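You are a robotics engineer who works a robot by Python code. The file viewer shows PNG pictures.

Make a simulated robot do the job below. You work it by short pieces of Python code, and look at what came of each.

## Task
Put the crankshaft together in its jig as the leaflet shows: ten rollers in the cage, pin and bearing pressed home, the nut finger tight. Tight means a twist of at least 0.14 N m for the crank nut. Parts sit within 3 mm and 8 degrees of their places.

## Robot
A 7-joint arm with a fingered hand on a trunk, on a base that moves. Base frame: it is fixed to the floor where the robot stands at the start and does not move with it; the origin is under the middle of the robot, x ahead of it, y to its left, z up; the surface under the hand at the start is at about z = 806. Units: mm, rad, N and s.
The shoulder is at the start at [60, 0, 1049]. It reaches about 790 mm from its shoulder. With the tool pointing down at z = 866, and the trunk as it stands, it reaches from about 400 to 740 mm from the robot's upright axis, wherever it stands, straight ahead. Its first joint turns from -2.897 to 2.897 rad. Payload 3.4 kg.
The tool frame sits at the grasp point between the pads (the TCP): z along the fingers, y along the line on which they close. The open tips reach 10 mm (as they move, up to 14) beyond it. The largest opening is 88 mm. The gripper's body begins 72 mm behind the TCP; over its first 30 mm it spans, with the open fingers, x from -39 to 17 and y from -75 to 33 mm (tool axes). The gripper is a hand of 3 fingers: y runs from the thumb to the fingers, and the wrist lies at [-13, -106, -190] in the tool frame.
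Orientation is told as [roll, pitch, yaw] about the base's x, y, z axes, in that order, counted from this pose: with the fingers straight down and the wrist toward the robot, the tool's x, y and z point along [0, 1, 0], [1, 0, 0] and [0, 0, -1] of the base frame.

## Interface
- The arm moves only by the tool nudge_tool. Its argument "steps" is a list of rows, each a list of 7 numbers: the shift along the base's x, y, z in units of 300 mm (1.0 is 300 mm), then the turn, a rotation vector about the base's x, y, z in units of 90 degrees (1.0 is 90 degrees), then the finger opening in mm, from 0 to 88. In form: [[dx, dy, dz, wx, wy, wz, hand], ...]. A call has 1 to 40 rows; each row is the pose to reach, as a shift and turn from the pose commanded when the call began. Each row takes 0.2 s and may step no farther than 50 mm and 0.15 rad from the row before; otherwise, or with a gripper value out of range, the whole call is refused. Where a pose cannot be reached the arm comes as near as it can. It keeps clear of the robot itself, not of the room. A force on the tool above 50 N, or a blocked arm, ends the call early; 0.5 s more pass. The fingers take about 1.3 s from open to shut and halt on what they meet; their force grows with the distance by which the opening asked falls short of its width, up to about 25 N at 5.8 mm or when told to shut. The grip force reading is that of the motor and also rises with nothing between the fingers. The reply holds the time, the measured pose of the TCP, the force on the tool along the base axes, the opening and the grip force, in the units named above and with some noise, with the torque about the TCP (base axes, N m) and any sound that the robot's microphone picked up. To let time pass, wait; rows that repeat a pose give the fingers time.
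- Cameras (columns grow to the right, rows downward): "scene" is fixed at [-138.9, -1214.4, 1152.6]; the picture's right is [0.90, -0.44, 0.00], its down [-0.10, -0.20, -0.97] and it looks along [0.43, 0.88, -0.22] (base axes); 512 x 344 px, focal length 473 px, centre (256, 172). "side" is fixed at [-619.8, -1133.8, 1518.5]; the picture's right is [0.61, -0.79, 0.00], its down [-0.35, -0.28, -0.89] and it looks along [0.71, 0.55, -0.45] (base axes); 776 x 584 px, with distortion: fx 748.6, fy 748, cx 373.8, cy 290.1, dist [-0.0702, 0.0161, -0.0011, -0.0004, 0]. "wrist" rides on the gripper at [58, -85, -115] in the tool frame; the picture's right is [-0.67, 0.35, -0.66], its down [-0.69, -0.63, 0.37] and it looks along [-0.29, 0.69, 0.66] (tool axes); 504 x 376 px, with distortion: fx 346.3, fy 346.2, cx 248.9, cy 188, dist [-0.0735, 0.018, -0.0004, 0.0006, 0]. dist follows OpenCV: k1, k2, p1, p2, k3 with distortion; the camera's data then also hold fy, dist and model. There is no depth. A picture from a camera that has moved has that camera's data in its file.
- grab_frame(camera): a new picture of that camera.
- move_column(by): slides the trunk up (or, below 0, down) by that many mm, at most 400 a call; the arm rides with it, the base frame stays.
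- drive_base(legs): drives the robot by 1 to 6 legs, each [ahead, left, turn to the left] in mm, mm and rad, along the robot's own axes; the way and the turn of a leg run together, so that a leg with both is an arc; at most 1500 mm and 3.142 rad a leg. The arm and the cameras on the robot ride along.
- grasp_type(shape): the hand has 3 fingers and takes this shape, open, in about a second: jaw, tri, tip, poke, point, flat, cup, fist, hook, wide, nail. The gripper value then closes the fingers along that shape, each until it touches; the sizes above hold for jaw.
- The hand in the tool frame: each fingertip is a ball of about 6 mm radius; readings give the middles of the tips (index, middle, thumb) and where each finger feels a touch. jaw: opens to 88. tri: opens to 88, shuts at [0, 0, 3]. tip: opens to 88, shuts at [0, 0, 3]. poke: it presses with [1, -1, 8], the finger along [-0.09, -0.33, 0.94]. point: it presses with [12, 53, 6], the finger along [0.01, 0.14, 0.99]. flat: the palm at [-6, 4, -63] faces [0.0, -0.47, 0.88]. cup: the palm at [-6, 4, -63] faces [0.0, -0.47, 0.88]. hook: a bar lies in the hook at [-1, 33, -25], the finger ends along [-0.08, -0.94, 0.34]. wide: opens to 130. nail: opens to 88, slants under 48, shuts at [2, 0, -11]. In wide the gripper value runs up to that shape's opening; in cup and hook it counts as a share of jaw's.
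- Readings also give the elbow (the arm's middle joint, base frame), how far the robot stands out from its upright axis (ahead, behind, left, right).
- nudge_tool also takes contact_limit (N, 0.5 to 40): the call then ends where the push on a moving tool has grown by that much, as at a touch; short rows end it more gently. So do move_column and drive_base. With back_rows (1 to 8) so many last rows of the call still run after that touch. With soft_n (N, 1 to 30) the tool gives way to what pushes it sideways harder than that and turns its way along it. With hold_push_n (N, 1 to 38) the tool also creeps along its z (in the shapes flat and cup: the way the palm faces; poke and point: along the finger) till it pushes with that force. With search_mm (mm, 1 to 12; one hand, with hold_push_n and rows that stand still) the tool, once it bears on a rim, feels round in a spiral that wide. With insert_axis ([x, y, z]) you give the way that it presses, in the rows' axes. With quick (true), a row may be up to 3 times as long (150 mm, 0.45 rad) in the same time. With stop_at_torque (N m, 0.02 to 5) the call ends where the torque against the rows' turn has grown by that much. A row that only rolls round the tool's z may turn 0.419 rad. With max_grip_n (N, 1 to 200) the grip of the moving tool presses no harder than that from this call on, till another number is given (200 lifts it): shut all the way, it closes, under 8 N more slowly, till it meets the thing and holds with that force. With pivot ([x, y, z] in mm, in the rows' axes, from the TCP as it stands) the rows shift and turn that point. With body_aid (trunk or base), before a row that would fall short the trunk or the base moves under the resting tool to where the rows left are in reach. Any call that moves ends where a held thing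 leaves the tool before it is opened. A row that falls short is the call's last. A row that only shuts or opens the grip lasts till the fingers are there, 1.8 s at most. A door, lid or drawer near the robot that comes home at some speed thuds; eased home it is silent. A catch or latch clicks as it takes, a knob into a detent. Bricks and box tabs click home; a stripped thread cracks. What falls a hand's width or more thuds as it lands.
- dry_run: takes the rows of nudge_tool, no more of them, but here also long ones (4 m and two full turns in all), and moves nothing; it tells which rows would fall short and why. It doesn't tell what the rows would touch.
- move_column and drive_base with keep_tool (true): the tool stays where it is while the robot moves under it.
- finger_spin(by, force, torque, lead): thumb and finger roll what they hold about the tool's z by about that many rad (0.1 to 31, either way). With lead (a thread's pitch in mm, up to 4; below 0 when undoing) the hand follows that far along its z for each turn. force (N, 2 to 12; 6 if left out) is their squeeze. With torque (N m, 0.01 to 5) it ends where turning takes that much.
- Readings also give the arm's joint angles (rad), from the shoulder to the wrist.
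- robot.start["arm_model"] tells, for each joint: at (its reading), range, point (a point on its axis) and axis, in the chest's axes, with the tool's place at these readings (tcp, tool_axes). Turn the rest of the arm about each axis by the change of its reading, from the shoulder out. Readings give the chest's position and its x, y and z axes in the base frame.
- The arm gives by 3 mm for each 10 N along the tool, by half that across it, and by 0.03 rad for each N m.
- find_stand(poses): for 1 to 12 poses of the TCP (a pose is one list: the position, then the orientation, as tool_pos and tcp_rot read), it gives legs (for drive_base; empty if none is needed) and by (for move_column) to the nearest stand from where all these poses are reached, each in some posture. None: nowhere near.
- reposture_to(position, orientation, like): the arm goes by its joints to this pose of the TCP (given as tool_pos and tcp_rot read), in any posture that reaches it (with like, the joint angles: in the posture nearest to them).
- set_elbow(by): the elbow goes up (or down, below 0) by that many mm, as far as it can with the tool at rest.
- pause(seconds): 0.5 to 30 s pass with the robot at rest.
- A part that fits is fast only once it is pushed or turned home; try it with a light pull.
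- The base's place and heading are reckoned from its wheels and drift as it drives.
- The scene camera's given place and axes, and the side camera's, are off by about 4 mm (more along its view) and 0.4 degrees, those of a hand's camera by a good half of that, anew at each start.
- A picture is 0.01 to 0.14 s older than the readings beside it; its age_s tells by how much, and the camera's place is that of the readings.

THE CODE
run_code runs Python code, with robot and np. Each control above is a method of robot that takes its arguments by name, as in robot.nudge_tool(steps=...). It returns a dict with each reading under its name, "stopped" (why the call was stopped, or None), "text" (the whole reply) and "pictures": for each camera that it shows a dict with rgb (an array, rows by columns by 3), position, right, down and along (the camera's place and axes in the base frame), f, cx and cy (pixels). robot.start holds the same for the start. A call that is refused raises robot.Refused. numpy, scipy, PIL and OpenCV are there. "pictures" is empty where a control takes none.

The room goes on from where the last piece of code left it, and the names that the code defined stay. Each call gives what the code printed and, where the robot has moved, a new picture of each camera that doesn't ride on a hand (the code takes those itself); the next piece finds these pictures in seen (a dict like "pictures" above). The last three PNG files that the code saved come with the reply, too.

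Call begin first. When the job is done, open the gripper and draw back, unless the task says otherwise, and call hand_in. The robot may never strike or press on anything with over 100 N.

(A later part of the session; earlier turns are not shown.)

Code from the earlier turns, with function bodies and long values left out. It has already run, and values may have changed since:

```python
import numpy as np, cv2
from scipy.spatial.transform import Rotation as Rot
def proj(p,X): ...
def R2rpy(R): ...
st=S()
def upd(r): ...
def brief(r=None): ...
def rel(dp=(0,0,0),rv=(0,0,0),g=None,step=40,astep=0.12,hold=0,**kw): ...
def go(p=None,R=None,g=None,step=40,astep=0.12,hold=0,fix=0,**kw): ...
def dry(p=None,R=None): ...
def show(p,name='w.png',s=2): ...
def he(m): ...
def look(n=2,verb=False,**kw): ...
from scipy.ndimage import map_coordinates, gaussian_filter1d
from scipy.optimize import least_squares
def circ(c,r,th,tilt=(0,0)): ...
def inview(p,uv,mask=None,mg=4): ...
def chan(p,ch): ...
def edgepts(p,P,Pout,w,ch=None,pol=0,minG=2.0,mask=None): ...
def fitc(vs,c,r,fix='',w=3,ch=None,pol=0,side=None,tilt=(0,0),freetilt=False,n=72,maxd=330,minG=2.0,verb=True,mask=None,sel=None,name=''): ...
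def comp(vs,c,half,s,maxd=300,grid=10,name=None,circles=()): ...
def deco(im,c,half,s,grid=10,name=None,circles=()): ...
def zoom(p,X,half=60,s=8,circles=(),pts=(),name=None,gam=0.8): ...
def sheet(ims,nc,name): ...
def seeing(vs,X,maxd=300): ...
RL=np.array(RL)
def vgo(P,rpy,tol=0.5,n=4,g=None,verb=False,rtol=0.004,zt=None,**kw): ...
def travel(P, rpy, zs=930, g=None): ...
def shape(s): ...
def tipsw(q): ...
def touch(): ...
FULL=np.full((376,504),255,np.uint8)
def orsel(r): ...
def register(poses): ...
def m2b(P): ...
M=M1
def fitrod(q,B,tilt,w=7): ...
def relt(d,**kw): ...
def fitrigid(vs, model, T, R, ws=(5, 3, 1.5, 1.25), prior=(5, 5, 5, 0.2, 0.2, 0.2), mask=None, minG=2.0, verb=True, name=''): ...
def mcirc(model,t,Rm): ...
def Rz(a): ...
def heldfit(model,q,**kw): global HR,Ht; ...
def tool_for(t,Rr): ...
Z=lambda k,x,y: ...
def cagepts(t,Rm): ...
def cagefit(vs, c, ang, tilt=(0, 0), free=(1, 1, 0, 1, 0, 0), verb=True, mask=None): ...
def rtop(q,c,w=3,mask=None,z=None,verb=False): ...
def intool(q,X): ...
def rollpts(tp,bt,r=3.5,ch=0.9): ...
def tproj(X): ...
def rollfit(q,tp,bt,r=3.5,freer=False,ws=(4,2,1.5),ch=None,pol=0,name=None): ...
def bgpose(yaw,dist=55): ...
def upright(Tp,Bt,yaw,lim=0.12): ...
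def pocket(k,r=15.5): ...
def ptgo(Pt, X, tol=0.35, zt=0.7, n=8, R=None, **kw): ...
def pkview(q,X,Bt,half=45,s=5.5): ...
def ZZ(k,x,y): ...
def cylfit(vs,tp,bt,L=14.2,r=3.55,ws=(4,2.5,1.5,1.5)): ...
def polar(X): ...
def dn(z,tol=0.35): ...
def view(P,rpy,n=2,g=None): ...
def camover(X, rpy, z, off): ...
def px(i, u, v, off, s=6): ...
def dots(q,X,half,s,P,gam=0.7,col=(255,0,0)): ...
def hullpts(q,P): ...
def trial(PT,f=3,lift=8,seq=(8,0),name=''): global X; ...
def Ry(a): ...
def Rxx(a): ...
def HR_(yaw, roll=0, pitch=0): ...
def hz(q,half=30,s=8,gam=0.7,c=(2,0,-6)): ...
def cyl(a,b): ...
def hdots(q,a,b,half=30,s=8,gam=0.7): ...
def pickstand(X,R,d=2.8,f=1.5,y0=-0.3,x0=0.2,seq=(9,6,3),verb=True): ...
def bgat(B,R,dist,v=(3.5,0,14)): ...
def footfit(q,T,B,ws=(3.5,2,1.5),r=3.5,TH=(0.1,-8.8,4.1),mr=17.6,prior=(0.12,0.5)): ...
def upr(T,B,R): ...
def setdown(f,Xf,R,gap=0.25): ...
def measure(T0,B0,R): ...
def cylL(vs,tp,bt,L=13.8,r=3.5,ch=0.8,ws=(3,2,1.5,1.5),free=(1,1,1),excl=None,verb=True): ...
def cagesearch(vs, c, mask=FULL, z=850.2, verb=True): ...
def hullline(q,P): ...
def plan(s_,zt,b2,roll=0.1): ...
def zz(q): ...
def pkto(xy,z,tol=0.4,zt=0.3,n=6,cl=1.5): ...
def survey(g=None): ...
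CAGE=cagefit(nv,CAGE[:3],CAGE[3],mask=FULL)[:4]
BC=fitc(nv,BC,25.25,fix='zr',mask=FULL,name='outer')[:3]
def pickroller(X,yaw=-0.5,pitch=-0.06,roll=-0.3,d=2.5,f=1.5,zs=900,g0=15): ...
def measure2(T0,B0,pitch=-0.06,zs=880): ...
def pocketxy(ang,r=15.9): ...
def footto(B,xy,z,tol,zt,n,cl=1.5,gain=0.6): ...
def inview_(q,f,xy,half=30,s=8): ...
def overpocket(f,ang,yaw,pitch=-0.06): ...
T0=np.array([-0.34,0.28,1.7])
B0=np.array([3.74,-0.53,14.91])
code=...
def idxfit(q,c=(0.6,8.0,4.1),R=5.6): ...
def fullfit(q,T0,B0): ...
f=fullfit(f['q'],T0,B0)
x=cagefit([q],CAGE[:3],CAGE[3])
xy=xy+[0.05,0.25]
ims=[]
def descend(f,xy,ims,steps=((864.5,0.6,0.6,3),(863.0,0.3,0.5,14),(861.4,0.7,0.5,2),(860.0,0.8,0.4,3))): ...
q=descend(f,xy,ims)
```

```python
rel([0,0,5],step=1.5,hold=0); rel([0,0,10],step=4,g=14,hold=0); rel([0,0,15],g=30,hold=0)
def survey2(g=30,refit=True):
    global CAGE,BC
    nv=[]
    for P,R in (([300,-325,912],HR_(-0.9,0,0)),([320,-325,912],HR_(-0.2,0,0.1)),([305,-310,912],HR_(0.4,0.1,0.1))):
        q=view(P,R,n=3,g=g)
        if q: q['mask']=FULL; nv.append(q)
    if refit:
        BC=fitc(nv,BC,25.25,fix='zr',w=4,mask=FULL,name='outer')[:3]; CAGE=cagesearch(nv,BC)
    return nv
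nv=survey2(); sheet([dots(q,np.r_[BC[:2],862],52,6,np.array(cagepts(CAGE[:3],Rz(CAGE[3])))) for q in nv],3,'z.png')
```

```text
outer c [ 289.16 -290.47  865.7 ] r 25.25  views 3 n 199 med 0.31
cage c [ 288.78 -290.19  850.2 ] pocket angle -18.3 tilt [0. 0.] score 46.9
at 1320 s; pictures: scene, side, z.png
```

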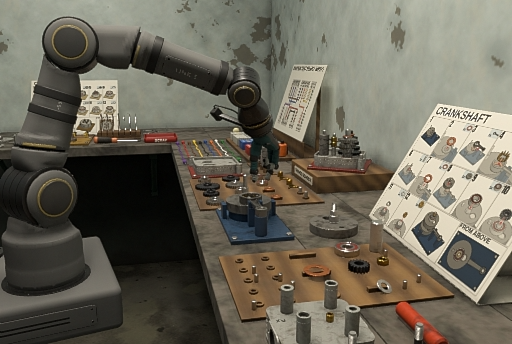

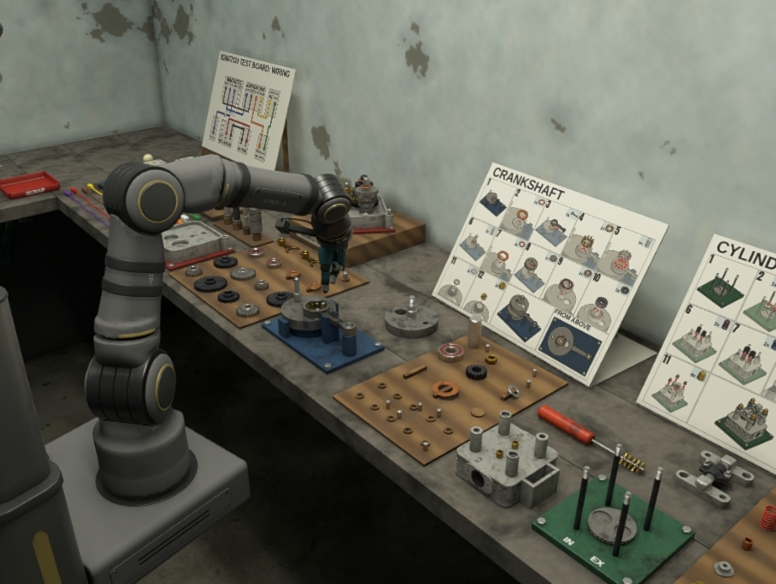

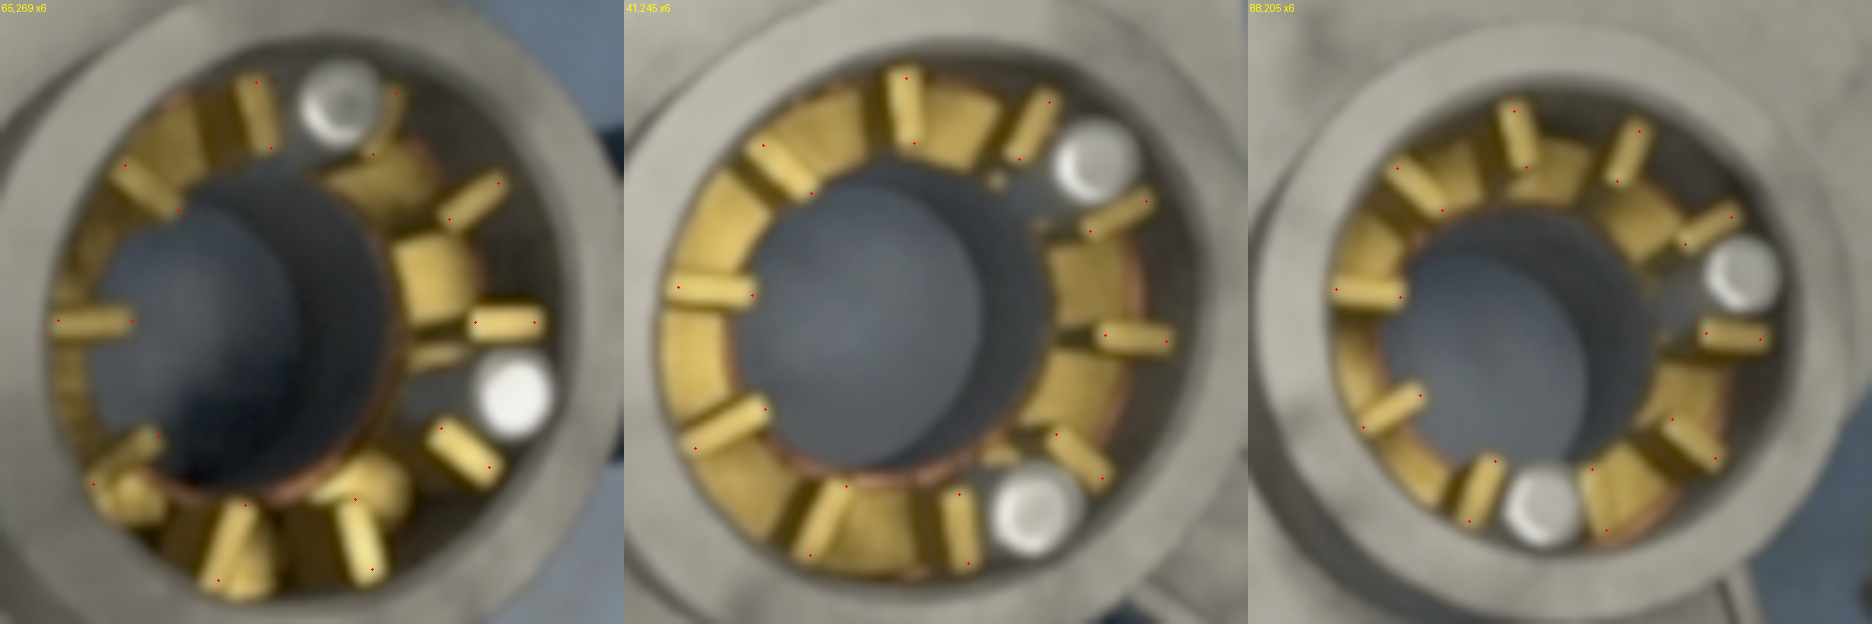

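```python
code='''
def grip_roller(f=1.5):
    for g in (11,8,5,2): rel(g=g,hold=2,max_grip_n=f)
    upd(robot.pause(seconds=0.6)); t=st.r.get('touch'); print('  grip',st.r['finger_gap'],st.r['grip_force'],t,st.r['fingertips'][0],st.r['fingertips'][2])
    return st.r['finger_gap']>3.2 and (st.r['grip_force']>0.6 or (t is not None and t[0] and t[2]))
def pickroller(X,yaw=-0.5,pitch=-0.06,roll=-0.3,d=2.25,f=1.5,zs=900,g0=15):
    X=np.array(X,float); X[2]=818.4; R=HR_(yaw,roll,pitch); PN=np.array([0.5,-0.2,4.1])
    travel(X+[0,0,30]-R@PN,R,zs=zs,g=g0); vgo(X+[0,0,28]-R@PN,R,tol=1.5,n=2)
    for z in (22,10):
        q,e,s=ptgo(PN,X+[0,0,z-d],tol=0.8,n=3); q=look(n=2); c=rtop(q,X,w=6,z=818.4); c=rtop(q,c,w=3,z=818.4); print('  top',c.round(2),st.fit,q['n'])
        if st.fit[0]>=20 and st.fit[1]<0.6: X=c
        elif z==10: zoom(q,X,50,8,circles=[(c,3)],name='z.png'); raise RuntimeError('top not found')
    q,e,s=ptgo(PN,X+[0,0,3-d],tol=0.6,n=2,contact_limit=2); assert not s
    for k in range(2):
        q,e,s=ptgo(PN,X-[0,0,d],tol=0.35,zt=0.25,n=30)
        q=look(n=2); c=rtop(q,X,w=3,z=818.4); T0=intool(q,c+[0,0,0.1]); B0=intool(q,c-[0,0,13.75]); print('  err',e.round(2),'moved',(c-X).round(2),'top in tool',T0.round(2),'foot',B0.round(2),st.fit)
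        if np.linalg.norm(c-X)<0.5 or np.linalg.norm(c-X)>1.5: break
        X=c
    ims=[hz(q,24,10,0.6,(3,0,8))]
    if np.linalg.norm(c-X)>0.7: sheet(ims,1,'z.png'); raise RuntimeError('top moved')
    st.TB=(T0,B0); ok=grip_roller(f); ims.append(hz(look(n=2),24,10,0.6,(3,0,8)))
    if not ok: sheet(ims,2,'z.png'); raise RuntimeError('no grip')
    rel([0,0,6],step=2); rel([0,0,14],step=7)
    return T0,B0,ims
def measure2(T0,B0,pitch=-0.06,zs=880):
    R=HR_(-0.5,-0.3,pitch); P=bgat([322,-525,804],R,100); travel(P,R,zs=zs); upd(robot.pause(seconds=1.5)); f=fullfit(look(n=4),T0,B0); print('  gap',st.r['finger_gap'],st.r['grip_force']); return f
def overpocket(f,ang,yaw,lean=0.045):
    xy,a=pocketxy(ang); R=upr(f['T'],f['B'],HR_(yaw,-0.3,0)); u=np.array([np.cos(a),np.sin(a),0]); R=Rot.from_rotvec(np.cross(u,[0,0,1.])*lean).as_matrix()@R
    print('  pocket',np.degrees(a).round(1),xy.round(2),'rpy',R2rpy(R).round(3),'axis',(R@(f['B']-f['T'])/14).round(2))
    travel(np.r_[xy,890]-R@f['B'],R,zs=920); q=vgo(np.r_[xy,880]-R@f['B'],R,tol=0.8,rtol=0.012,n=3); return xy,R,look(n=2)
def refit(q,f,upd_=True):
    g=footfit(q,f['T'],f['B'],TH=(0.1,f['idx'][1]-16.9,4.1),prior=(0.1,0.8),ws=(2.5,1.5,1.5)); d=g['B']-f['B']; good=g['n']>28 and g['med']<0.14 and np.linalg.norm(d)<1.3
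    print('     refit',d.round(2),g['n'],round(g['med'],2),'good' if good else 'poor')
    if good and upd_: f['B']=f['B']+0.7*d; f['T']=f['T']+0.7*(g['T']-f['T'])
    return good,d
def lower(f,xy,ims):
    for z,tol,zt,n in ((872,0.8,1,3),(867.2,0.5,0.6,8),(864.6,0.6,0.6,4)):
        footto(f['B'],xy,z,tol,zt,n); q=look(n=3)
        if z<870: refit(q,f,z<866)
    ims.append(inview_(q,f,xy))
    footto(f['B'],xy,863.0,0.3,0.4,25); q=look(n=3); refit(q,f,False); ims.append(inview_(q,f,xy)); return q
def finish(f,xy,ims,z=861.5):
    for i in range(4):
        q=look(n=1); b=q['P']+q['R']@f['B']; e=np.r_[xy,z]-b
        if b[2]<z+0.35: break
        r=rel(np.r_[e[:2]*0.6,max(e[2]*0.8,-1.0)],hold=1,contact_limit=1.5); t=r.get('touch'); 
        if r['stopped'] or r['finger_gap']<3: print('  stop',r['stopped'],t); break
    q=look(n=3); print('  final foot',(q['P']+q['R']@f['B']-np.r_[xy,0]).round(2),st.r.get('touch'),st.r['finger_gap']); good,d=refit(q,f,False); ims.append(inview_(q,f,xy)); return good,d,q
def letgo(f,xy,ims):
    rel(g=9,hold=2); q=look(n=2); ims.append(inview_(q,f,xy)); rel([0,0,5],step=1.5,hold=0); rel([0,0,10],step=4,g=14,hold=0); rel([0,0,15],g=30,hold=0)
'''
open('h15.py','w').write(code); exec(code)
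for i in (7,8,9):
    print(i,[dry(RL[i]+[0,0,2],HR_(y,-0.3,-0.06))[:20] for y in (-0.2,-0.5,-0.8)])
T0,B0,ims=pickroller(RL[7],yaw=-0.5,zs=930); f=measure2(T0,B0); ims=[i.crop((0,0,480,440)).resize((480,480)) for i in ims[1:]+[f['im']]]
xy,R,q=overpocket(f,-54,-0.8); x=cagefit([q],CAGE[:3],CAGE[3]); lower(f,xy,ims)
sheet(ims,4,'z.png')
```

```text
7 ['every row is in reac', 'every row is in reac', 'every row is in reac']
8 ['every row is in reac', 'every row is in reac', 'every row is in reac']
9 ['every row is in reac', 'every row is in reac', 'every row is in reac']
at [ 372.62 -689.84  850.99] rpy [-0.3   -0.058 -0.501] err [-0.14 -1.21 -0.52] n 32 sd [0.13 0.14 0.17]
  top [ 372.62 -691.89  818.4 ] (32, np.float64(0.34228097968183746)) 34
  top [ 372.01 -692.14  818.4 ] (31, np.float64(0.26300285188246864)) 29
  err [-0.03 -0.01 -0.22] moved [ 0.46 -0.34  0.  ] top in tool [-0.29  0.39  2.08] foot [ 3.79 -0.4  15.29] (32, np.float64(0.3869033080732972))
  err [-0.06 -0.14  0.16] moved [-0.12 -0.02  0.  ] top in tool [-0.43 -0.09  1.81] foot [ 3.65 -0.88 15.02] (32, np.float64(0.5070366088048622))
  grip 6.2 1.7 [[1.3, 2.8, 3.5], None, [-0.2, -3.8, 2.9]] [1.4, 8.0, 2.9] [-0.1, -8.9, 2.7]
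  idx [1.26 7.44 4.1 ] 0.07 T [ 0.07 -0.26  1.78] B [ 3.97 -0.21 15.02] shift [ 0.33  0.66 -0.01] 50 0.03 0.88
  gap 6.2 1.6
  pocket -54.3 [ 298.19 -303.31] rpy [-0.293 -0.041 -0.8  ] axis [ 0.03 -0.04 -0.98]
at [ 298.42 -302.91  895.46] rpy [-0.289 -0.034 -0.799] err [-0.14  0.29  0.06] n 150 sd [0.05 0.07 0.12]
cage c [ 288.96 -289.86  850.2 ] pocket angle -18.5 tilt [0. 0.] score 31.3
  foot [  0.67  -0.07 871.71] n 141  [[1.6, 2.4, 2.7], None, [-0.1, -4.2, 3.7]]
  foot [ -0.03  -0.41 867.01] n 152  [[1.3, 2.6, 2.8], None, [-1.0, -3.8, 3.2]]
     refit [-0.06 -0.    0.02] 50 0.08 good
  foot [ -0.17  -0.47 863.9 ] n 150  [[0.4, 2.8, 2.7], None, [0.4, -4.1, 2.7]]
     refit [-0.03 -0.05  0.01] 50 0.09 good
  foot [ -0.16  -0.23 862.99] n 130  [[1.0, 3.2, 3.5], None, [-0.4, -3.8, 3.2]]
     refit [ 0.05  0.   -0.02] 45 0.09 good
at 1364 s; pictures: scene, side, z.png
```

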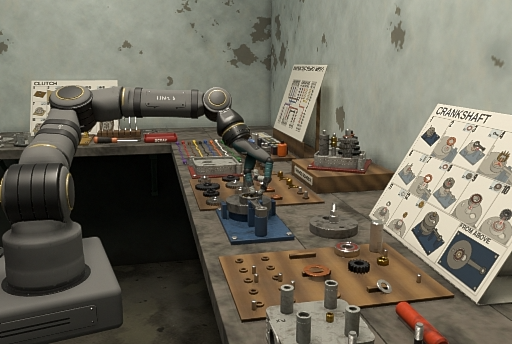

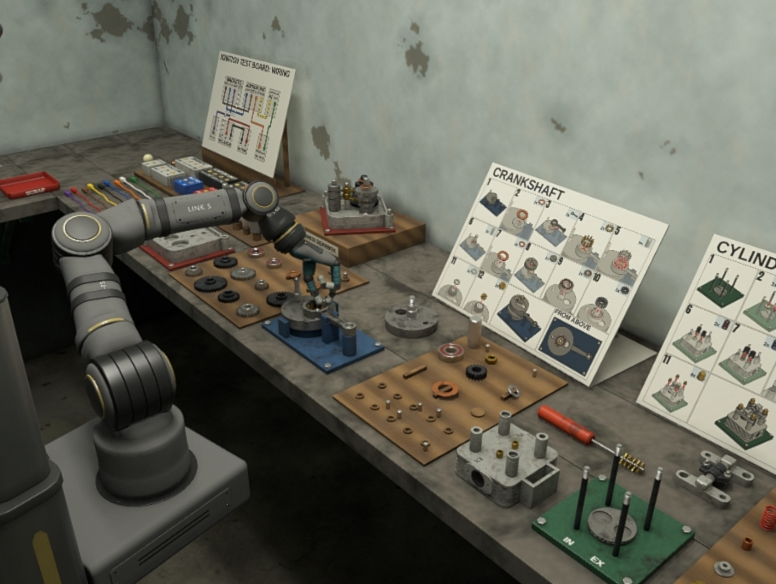

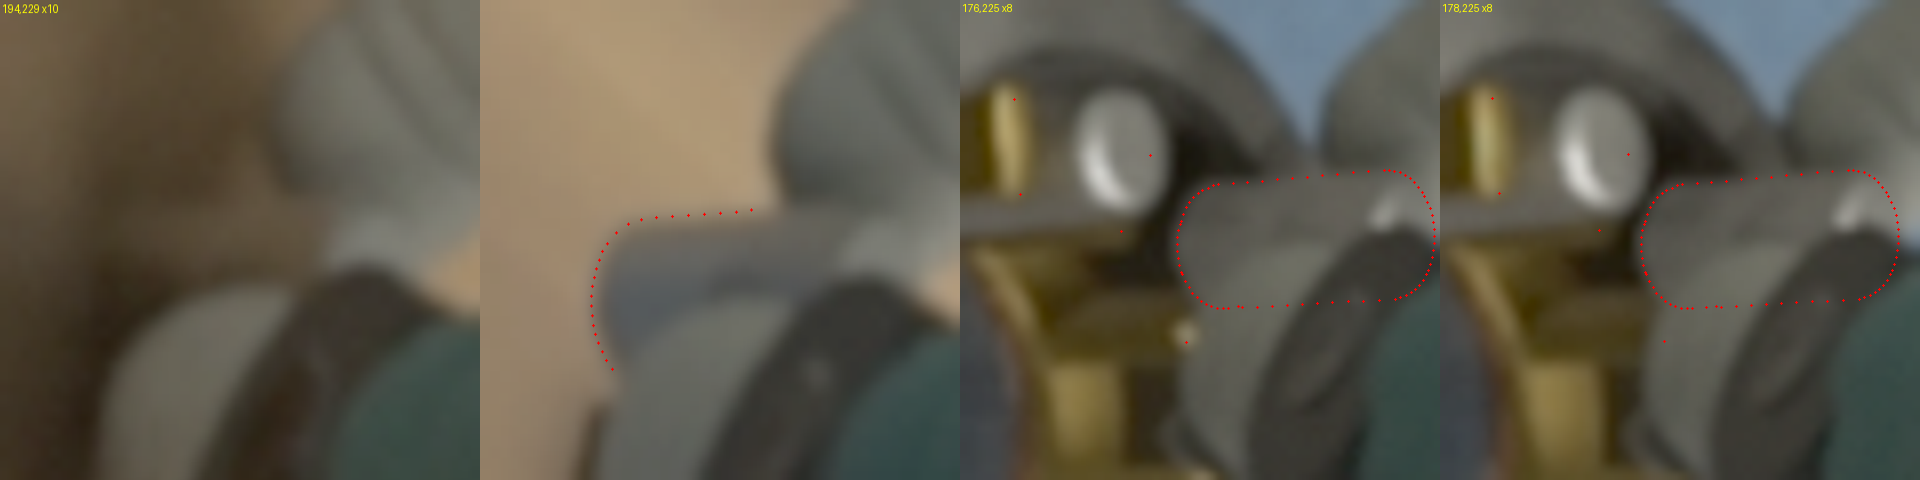

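```python
ims=[]; good,d,q=finish(f,xy,ims,z=861.1)
if np.linalg.norm(d)<0.9 or st.r['finger_gap']<3:
    letgo(f,xy,ims); 
    def home():
        go([st.p[0],st.p[1],950],hold=0); upd(robot.reposture_to(position=[320,-380,960],orientation=[0,0,-0.3],like=[0.17,0.1,0,1.7,0,0.8,0])); print('elbow',st.r['elbow'])
    home(); nv=survey2(); ims+=[dots(q,np.r_[BC[:2],862],50,4.8,np.array(cagepts(CAGE[:3],Rz(CAGE[3])))) for q in nv[:2]]
sheet(ims,4,'z.png')
```

```text
stop stopped in row 2: the held thing left the tool; the commanded pose is now the measured one None
  final foot [  0.65   0.19 861.33] None 5.2
     refit [-0.08  0.32  0.03] 32 0.22 poor
elbow [-93.3, -331.3, 1190.1]
outer c [ 288.71 -289.77  865.7 ] r 25.25  views 3 n 198 med 0.24
cage c [ 288.94 -290.03  850.2 ] pocket angle -18.2 tilt [0. 0.] score 48.1
at 1381 s; pictures: scene, side, z.png
```

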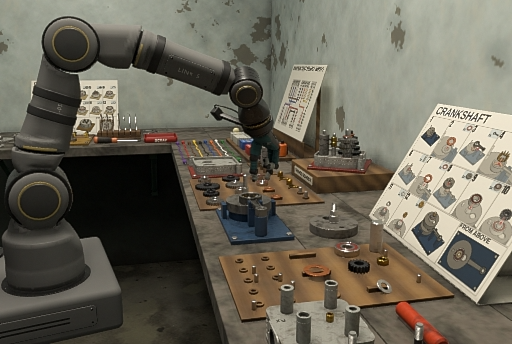

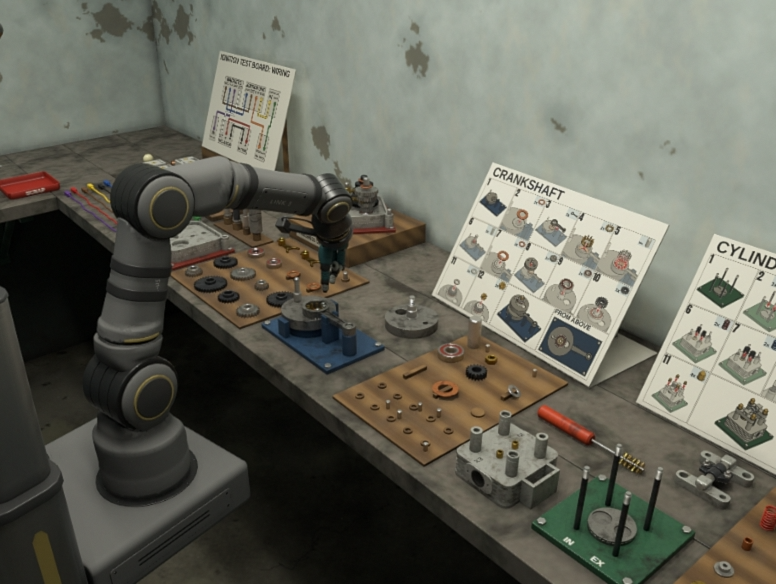

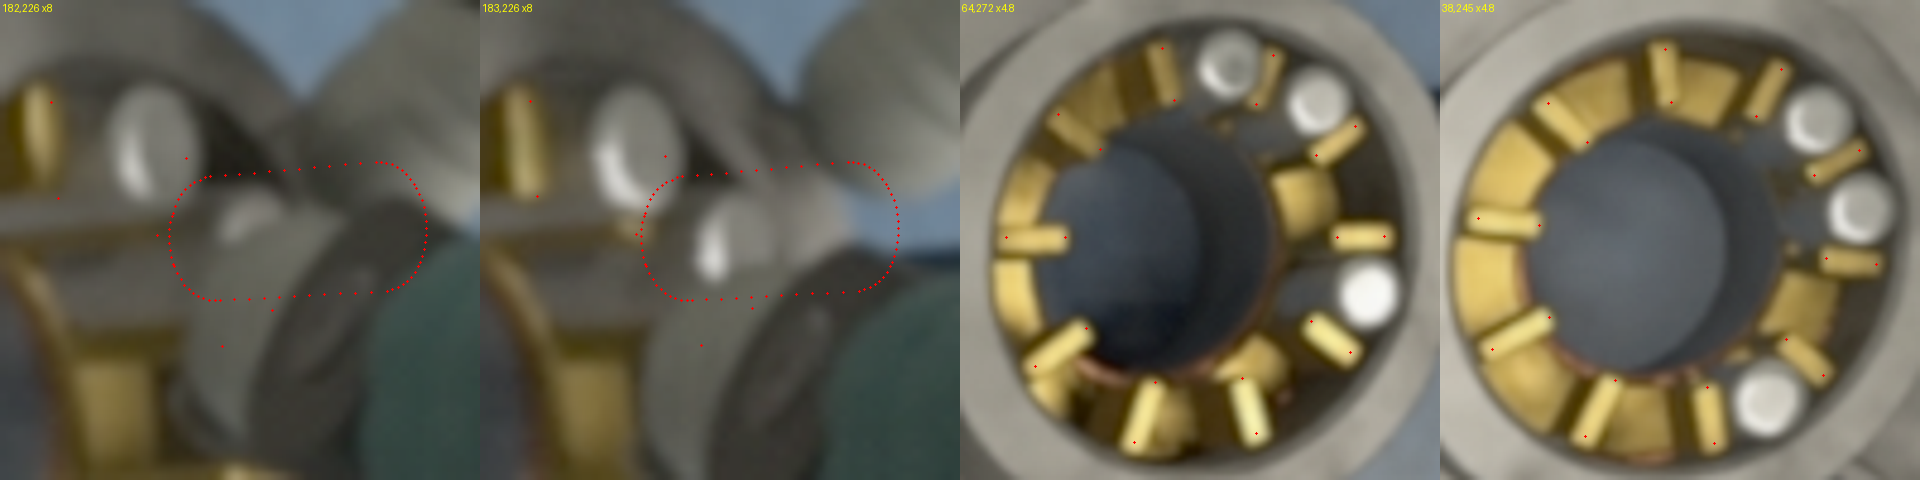

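```python
def cycle(i,ang,yaw,pyaw=-0.5,zs=930,fin=861.6,**kw):
    global f,xy,nv,T0,B0
    T0,B0,ims=pickroller(RL[i],yaw=pyaw,zs=zs,**kw); f=measure2(T0,B0,zs=900 if RL[i][0]>400 and RL[i][1]>-600 else 880); ims=[f['im'].resize((480,480))]
    if f['n']<30 or f['med']>0.12 or np.linalg.norm(f['B']-B0)>2.6: sheet(ims,1,'z.png'); raise RuntimeError('in-hand fit')
    xy,R,q=overpocket(f,ang,yaw); print('  elbow',st.r['elbow'],'loc',q['n'],q['sd'].round(2))
    if q['n']<45: sheet(ims,1,'z.png'); show(q); raise RuntimeError('localisation')
    q=lower(f,xy,ims); b=q['P']+q['R']@f['B']
    if np.linalg.norm(b[:2]-xy)>0.5 or st.r['finger_gap']<3.2: sheet(ims,4,'z.png'); raise RuntimeError('not centred')
    good,d,q=finish(f,xy,ims,z=fin); letgo(f,xy,ims); home(); nv=survey2()
    ims+=[dots(q,np.r_[BC[:2],862],50,4.8,np.array(cagepts(CAGE[:3],Rz(CAGE[3])))) for q in nv]; sheet(ims,4,'z.png')
cycle(8,-90,-1.2)
```

```text
at [ 408.24 -683.7   850.35] rpy [-0.302 -0.063 -0.5  ] err [0.23 0.19 0.12] n 40 sd [0.1  0.12 0.13]
  top [ 408.64 -684.65  818.4 ] (32, np.float64(0.21675853293999386)) 33
  top [ 408.36 -684.76  818.4 ] (32, np.float64(0.39868811353958045)) 29
  err [ 0.18  0.3  -0.11] moved [ 0.12 -0.38  0.  ] top in tool [-0.09  0.25  1.95] foot [ 4.01 -0.62 15.15] (32, np.float64(0.2980960451145539))
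  grip 4.7 1.6 [[1.2, 2.7, 3.0], None, [0.2, -3.1, 2.5]] [1.5, 8.1, 3.9] [0.1, -9.1, 1.8]
  idx [2.06 6.44 4.1 ] 0.14 T [ 0.65 -0.64  1.92] B [ 4.74 -1.13 15.03] shift [ 0.73 -0.5  -0.12] 52 0.03 0.87
  gap 3.8 1.2
  pocket -90.2 [ 288.89 -305.77] rpy [-0.319 -0.077 -1.199] axis [-0.   -0.04 -0.98]
at [ 289.41 -306.24  895.15] rpy [-0.317 -0.08  -1.201] err [-0.35  0.63  0.65] n 45 sd [0.1  0.1  0.14]
  elbow [-22.5, -163.9, 1100.6] loc 42 [0.1  0.1  0.15]
Traceback (most recent call last):
  File "code152", line 11, in <module>
    cycle(8,-90,-1.2)
    ~~~~~^^^^^^^^^^^^
  File "code152", line 6, in cycle
    if q['n']<45: sheet(ims,1,'z.png'); show(q); raise RuntimeError('localisation')
                                                 ^^^^^^^^^^^^^^^^^^^^^^^^^^^^^^^^^^
RuntimeError: localisation
at 1412 s; pictures: scene, side, z.png, w.png
```

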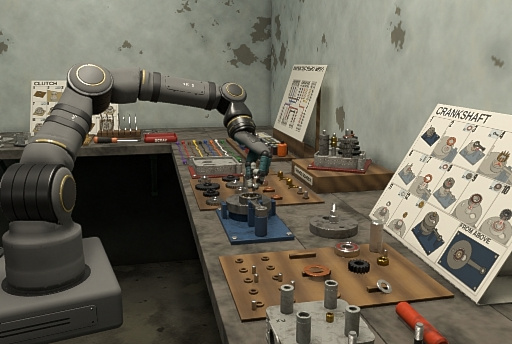

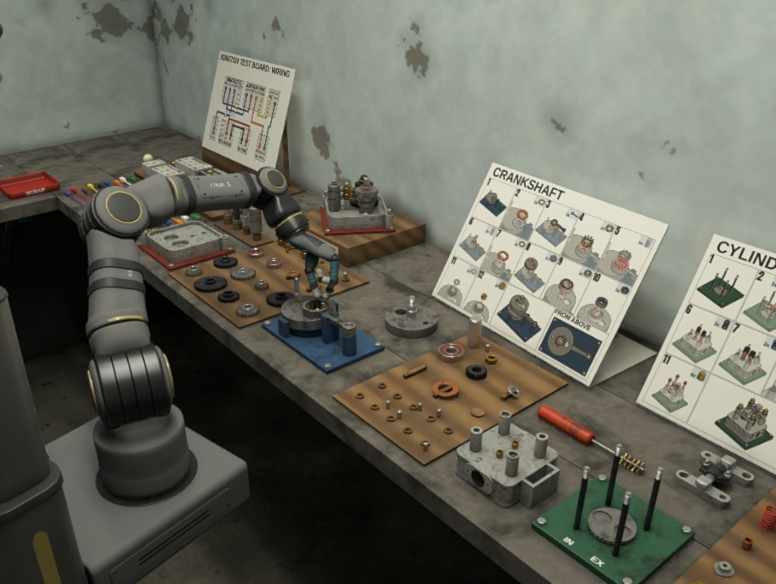

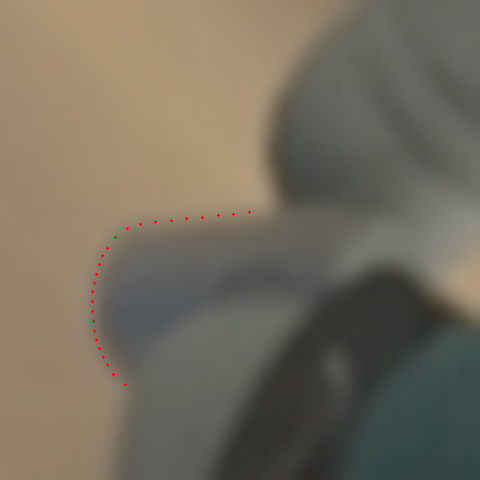

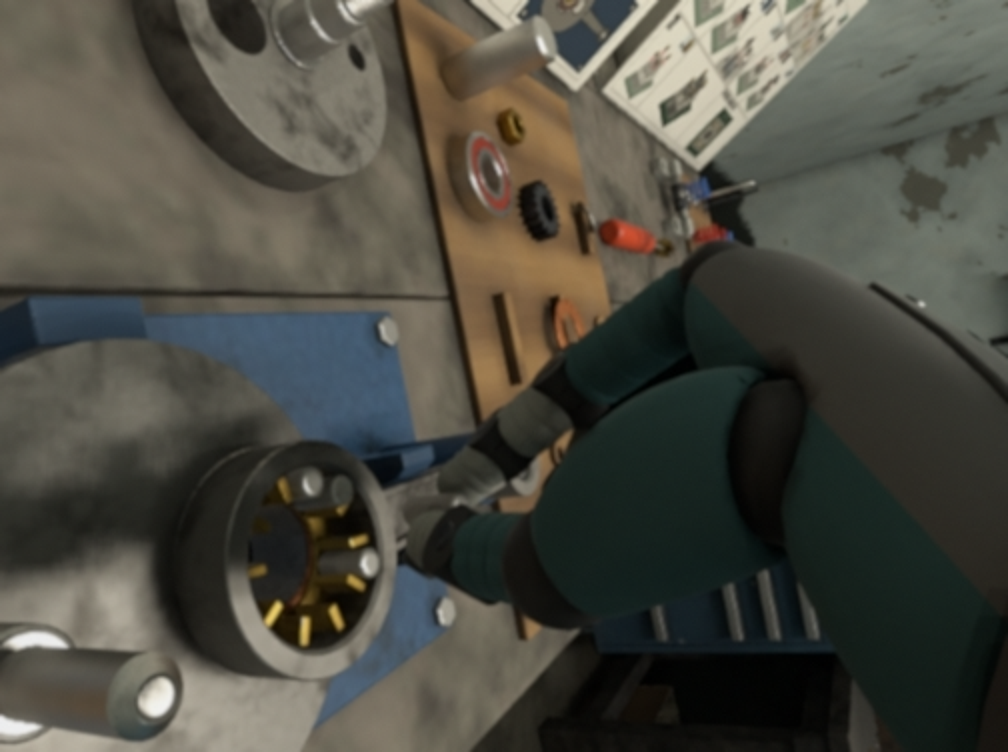

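```python
xy,R,q=overpocket(f,-90,-1.02); print(q['n'],q['sd']); x=cagefit([q],CAGE[:3],CAGE[3]); print(x[:2]-CAGE[:2]); b=fitc([q],BC,25.25,fix='zr',name='outer'); print(b[:2]-BC[:2])
ims=[]
def rest(f,xy,ims,fin=861.6):
    global nv
    q=lower(f,xy,ims); b=q['P']+q['R']@f['B']
    if np.linalg.norm(b[:2]-xy)>0.5 or st.r['finger_gap']<3.0: sheet(ims,4,'z.png'); raise RuntimeError('not centred')
    good,d,q=finish(f,xy,ims,z=fin); letgo(f,xy,ims); home(); nv=survey2()
    ims+=[dots(q,np.r_[BC[:2],862],50,4.8,np.array(cagepts(CAGE[:3],Rz(CAGE[3])))) for q in nv]; sheet(ims,4,'z.png')
if q['n']>60 and np.linalg.norm(x[:2]-CAGE[:2])<0.6: rest(f,xy,ims)
```

```text
pocket -90.2 [ 288.89 -305.77] rpy [-0.326 -0.074 -1.019] axis [-0.   -0.04 -0.98]
at [ 289.31 -305.69  895.28] rpy [-0.326 -0.072 -1.015] err [-0.15  0.12  0.52] n 88 sd [0.06 0.07 0.11]
91 [0.071 0.079 0.132]
cage c [ 288.79 -290.1   850.2 ] pocket angle -18.0 tilt [0. 0.] score 37.9
[-0.144 -0.072]
outer c [ 289.   -289.61  865.7 ] r 25.25  views 1 n 48 med 0.26
[0.285 0.162]
  foot [  0.31   0.32 872.04] n 77  [[1.0, 3.1, 2.4], None, [1.2, -3.5, 3.2]]
  foot [  0.41   0.28 867.42] n 65  [[1.3, 2.7, 2.8], None, [1.6, -4.4, 3.6]]
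     refit [-0.35  0.29  0.12] 52 0.05 good
  foot [  0.01   0.32 864.07] n 58  [[0.6, 2.8, 3.0], None, [0.8, -4.2, 3.8]]
     refit [-0.27  0.53  0.12] 50 0.09 good
  foot [ -0.02   0.3  863.  ] n 70  [[1.3, 2.3, 3.0], None, [0.2, -4.6, 3.0]]
     refit [-0.11  0.09  0.04] 49 0.06 good
  stop stopped in row 2: the held thing left the tool; the commanded pose is now the measured one None
  final foot [ -0.65   0.29 861.64] None 4.0
     refit [-0.    1.14 -0.08] 30 0.25 poor
elbow [-93.5, -328.3, 1189.1]
outer c [ 288.71 -289.77  865.7 ] r 25.25  views 3 n 198 med 0.32
cage c [ 288.98 -289.9   850.2 ] pocket angle -18.3 tilt [0. 0.] score 48.2
at 1438 s; pictures: scene, side, z.png
```

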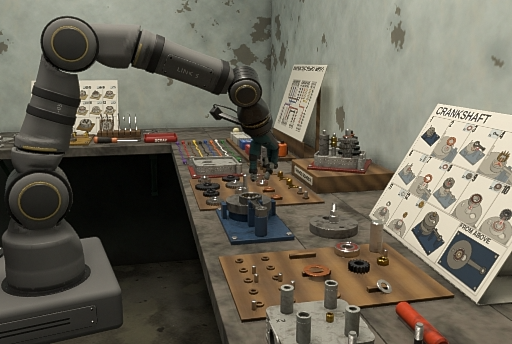

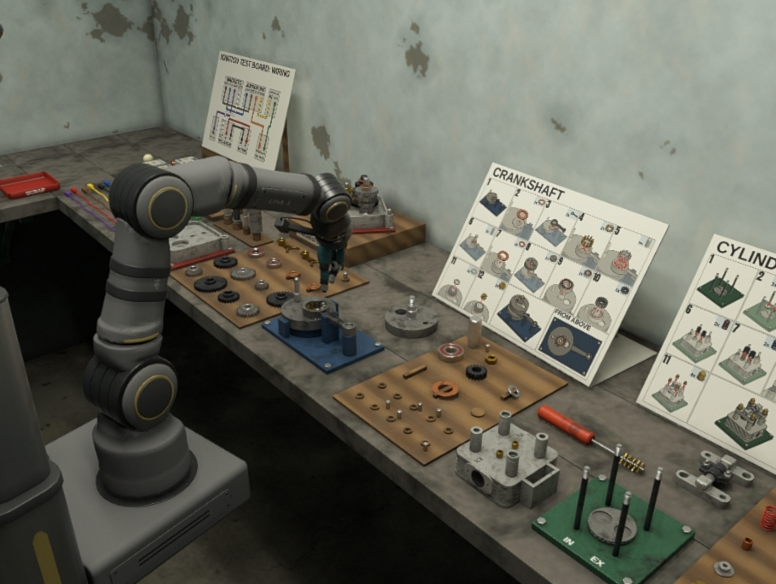

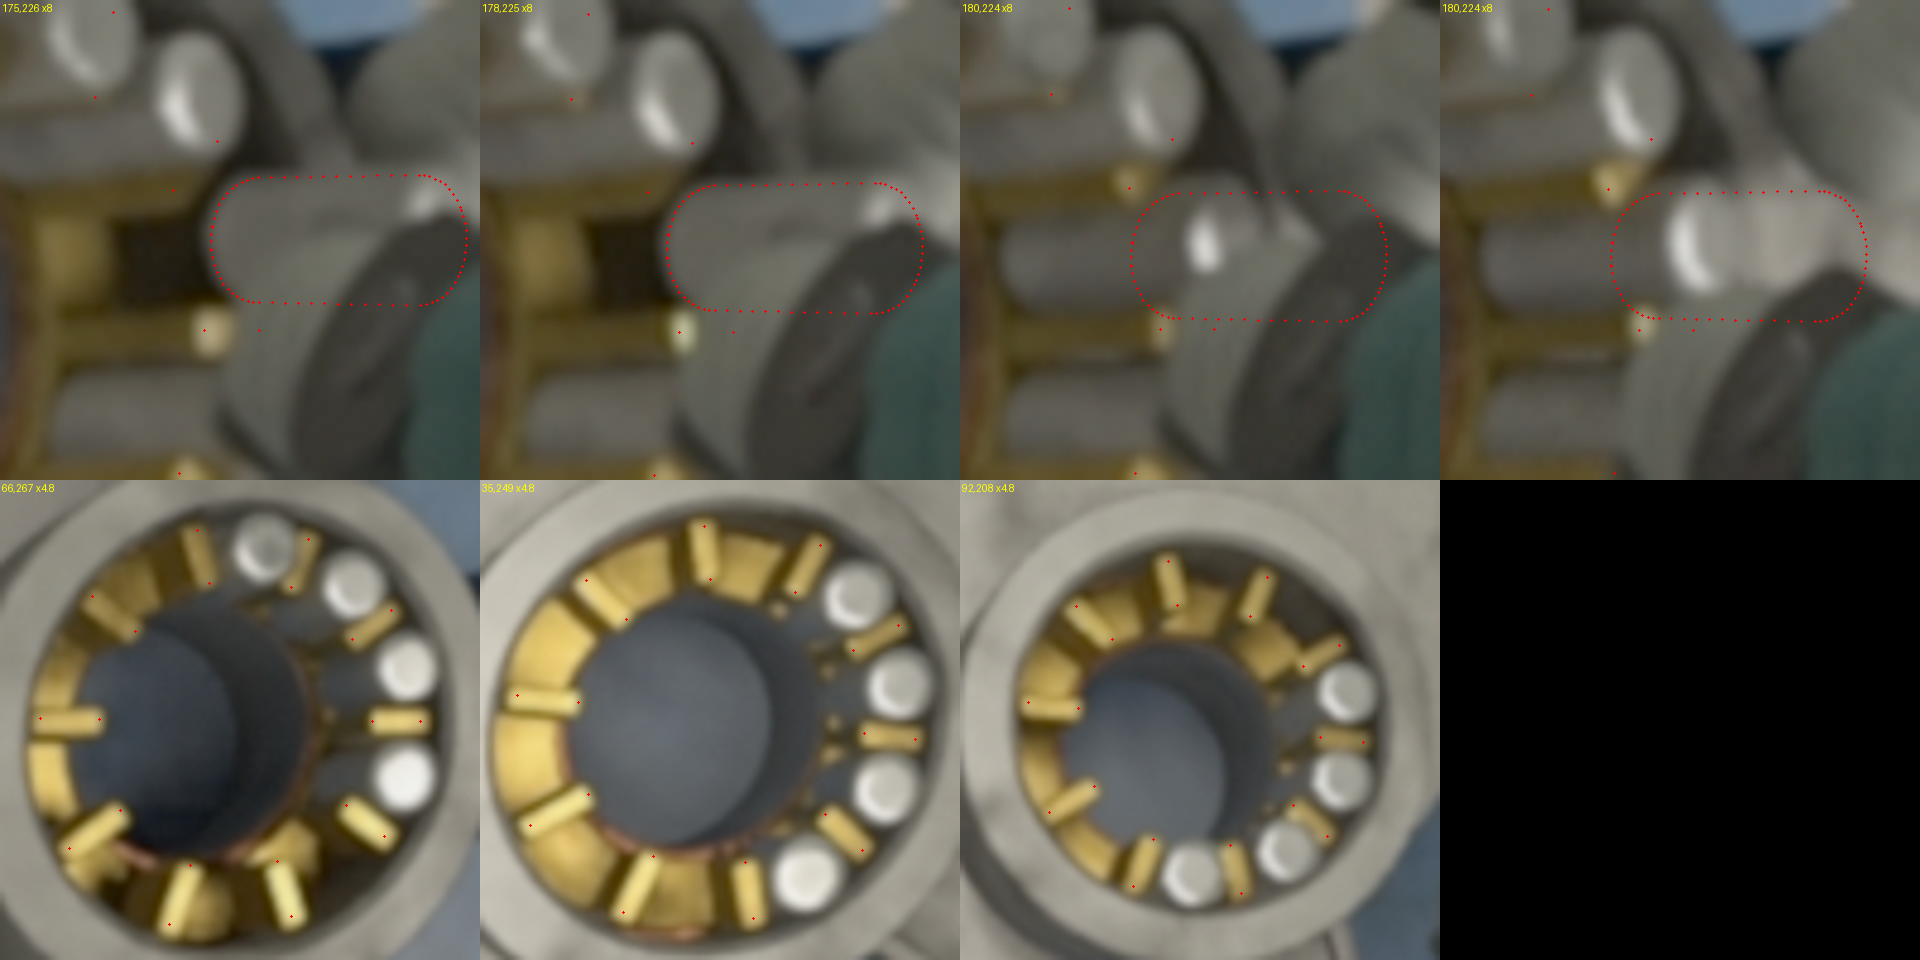

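```python
bv=[]
for P,R in (([215,-585,890],HR_(-0.5,0,0.1)),([185,-640,890],HR_(-0.5,0,0.1)),([215,-600,890],HR_(-1.1,0,0))):
    travel(P,R,zs=930 if not bv else 890,g=40); q=look(n=3,verb=True); bv.append(q)
for i in range(5):
    vv=[q for q in bv if inview(q,proj(q,RL[i]),mg=10)[0]]
    if vv: c=fitc(vv,RL[i]*[1,1,0]+[0,0,818.4],3.0,fix='rz',w=6,ch=[0,0,1],pol=-1,n=32,name=str(i))
show(bv[1]); comp(bv,np.array([175,-600,806.]),85,5.5,grid=20,name='z.png',circles=[(RL[i],3.5) for i in range(5)])
Xl=M.X[(M.X[:,2]>815)&(M.X[:,0]>440)&(M.X[:,0]<650)&(M.X[:,1]<-380)&(M.X[:,1]>-780)]
o=least_squares(lambda p:Xl[:,0]-(p[0]+p[1]*(Xl[:,1]+560)+p[2]*(Xl[:,2]-800)),[480,0,0.5],loss='cauchy'); LEAF=o.x; print(len(Xl),LEAF,np.median(np.abs(o.fun)))
```

```text
loc n 127 / 141 med 0.18 d [-1.06   0.037  0.303] [-0.023 -0.603  0.084] sd tcp [0.085 0.082 0.22 ]
loc n 109 / 132 med 0.22 d [-1.357  0.287  0.388] [ 1.257 -0.393  0.242] sd tcp [0.083 0.061 0.218]
loc n 81 / 94 med 0.28 d [-1.297  0.268  0.875] [ 0.455 -0.258  1.4  ] sd tcp [0.081 0.095 0.252]
0 c [ 180.18 -541.16  818.4 ] r 3.0  views 1 n 30 med 0.21
1 c [ 169.99 -571.46  818.4 ] r 3.0  views 2 n 38 med 0.31
2 c [ 206.39 -585.37  818.4 ] r 3.0  views 3 n 91 med 0.27
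3 c [ 210.96 -618.32  818.4 ] r 3.0  views 2 n 51 med 0.07
663 [498.108   0.296   0.603] 0.4646741614963048
at 1446 s; pictures: scene, side, w.png, z.png
```

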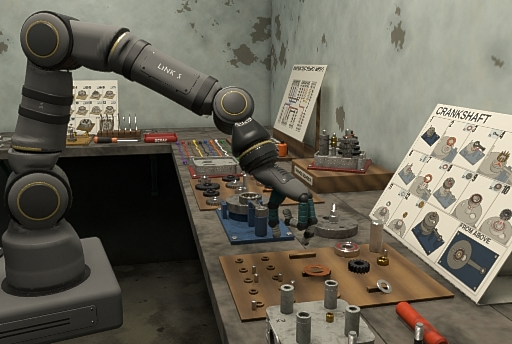

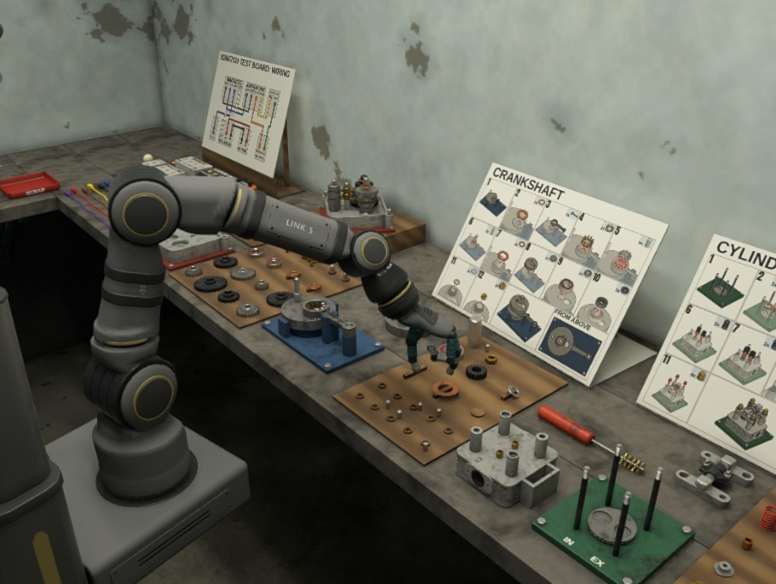

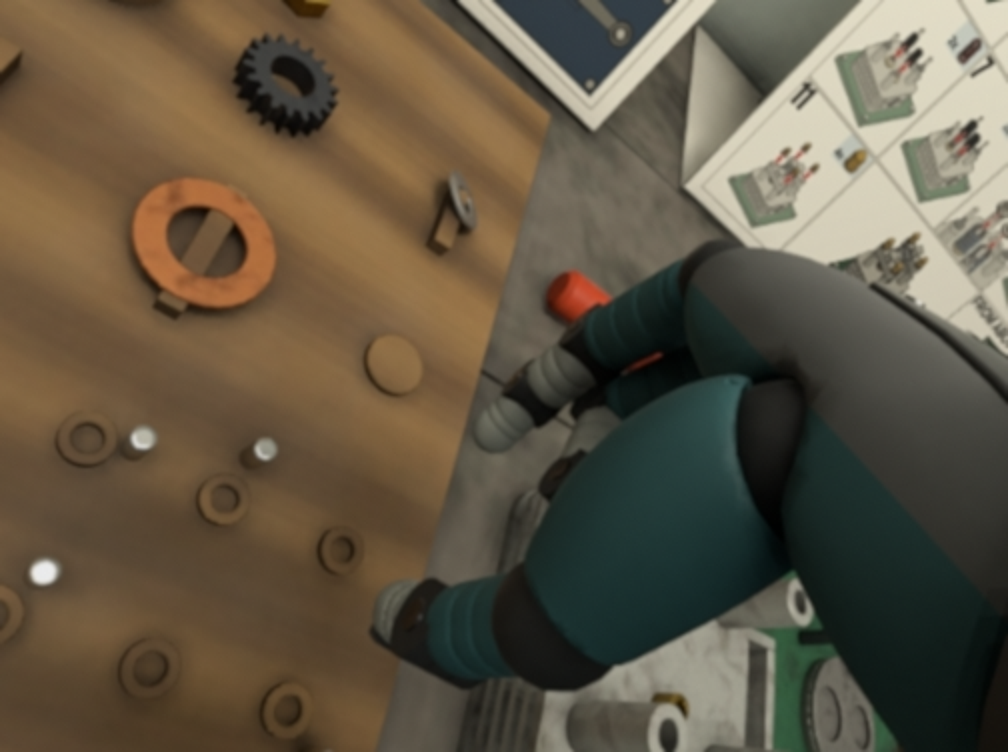

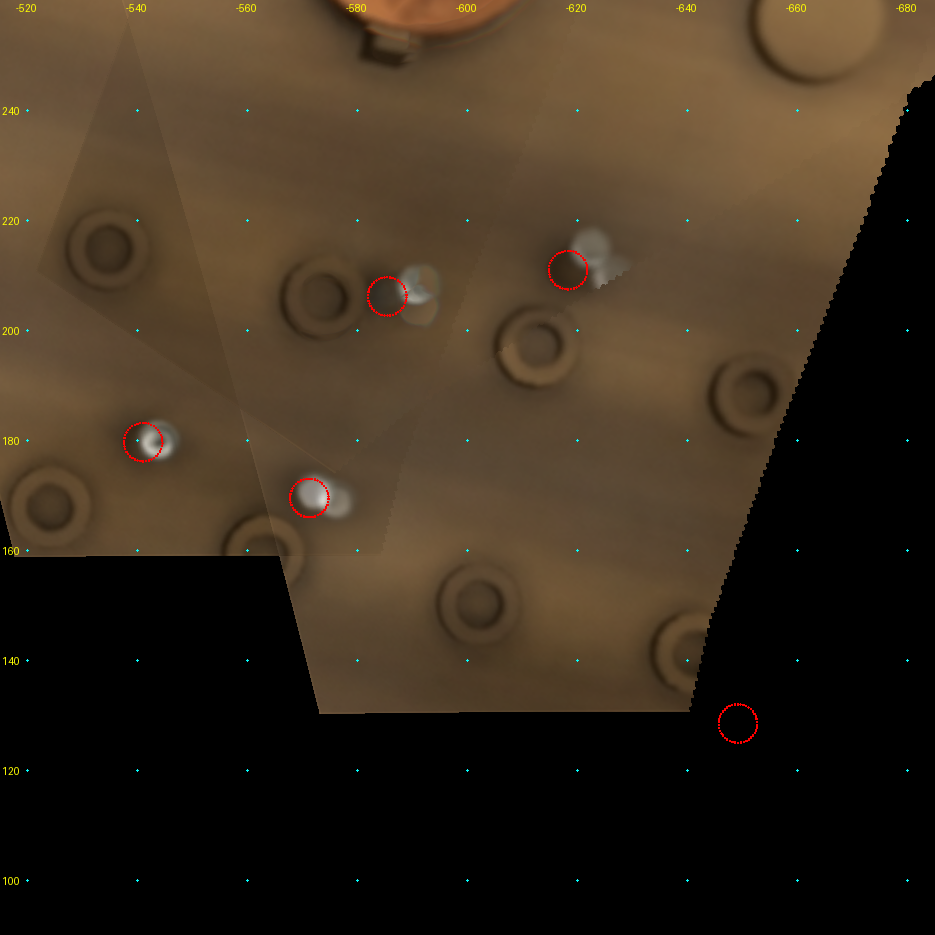

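```python
RL[0]=np.array([180.2,-541.2,818.4]); RL[1]=np.array([170,-571.5,818.4])
cycle(3,18,0.2,zs=890)
```

```text
at [ 211.61 -617.88  849.94] rpy [-0.3   -0.06  -0.506] err [-0.41  0.26  0.53] n 61 sd [0.16 0.17 0.27]
  top [ 211.22 -618.2   818.4 ] (32, np.float64(0.236330836377918)) 59
  top [ 211.24 -618.18  818.4 ] (23, np.float64(0.17970495922578295)) 59
  err [-0.19 -0.04 -0.06] moved [-0.25 -0.89  0.  ] top in tool [-1.1   0.02  2.28] foot [ 3.   -0.81 15.48] (32, np.float64(0.4003411476496297))
  err [-0.1   0.3  -0.06] moved [-0.12 -0.1   0.  ] top in tool [-0.01 -0.35  1.81] foot [ 4.1  -1.18 15.01] (32, np.float64(0.3090147051166709))
  grip 11.9 1.9 [None, None, [2.6, -12.6, 9.4]] [1.0, 9.3, 2.2] [0.3, -10.2, 1.7]
  idx [1.43 7.54 4.1 ] 0.07 T [ 0.68 -0.3   1.69] B [ 4.59 -2.07 14.86] shift [ 0.49 -0.89 -0.15] 52 0.03 0.77
  gap 3.5 1.1
  pocket 17.7 [ 304.   -285.12] rpy [-0.283 -0.172  0.199] axis [ 0.04  0.01 -0.99]
at [ 303.28 -285.13  895.66] rpy [-0.283 -0.167  0.2  ] err [ 0.16 -0.35  0.01] n 74 sd [0.07 0.05 0.11]
  elbow [-114.9, -328.6, 1190.5] loc 77 [0.07 0.05 0.12]
  foot [  0.48   0.47 871.78] n 71  [[-0.3, 3.5, 3.7], None, [-0.5, -2.9, 3.2]]
  foot [  0.23  -0.08 866.88] n 61  [[0.0, 3.6, 3.5], None, [0.4, -2.5, 2.6]]
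     refit [-0.07  0.43  0.08] 49 0.04 good
  foot [  0.25  -0.18 864.56] n 57  [[0.2, 3.9, 2.3], None, [-0.1, -3.3, 2.7]]
     refit [-0.62 -0.57  0.1 ] 46 0.06 good
  foot [ -0.22  -0.12 863.21] n 48  [[0.4, 4.4, 2.7], None, [-0.8, -2.7, 2.6]]
     refit [-0.15  0.01  0.03] 45 0.09 good
  stop stopped in row 1: the held thing left the tool; the commanded pose is now the measured one None
  final foot [  0.73   0.27 861.6 ] None 3.1
     refit [ 0.05 -1.18 -0.21] 40 0.31 poor
elbow [-91.4, -327.8, 1187.7]
outer c [ 289.12 -289.8   865.7 ] r 25.25  views 3 n 199 med 0.3
cage c [ 289.12 -290.16  850.2 ] pocket angle -18.6 tilt [0. 0.] score 47.6
at 1499 s; pictures: scene, side, z.png
```

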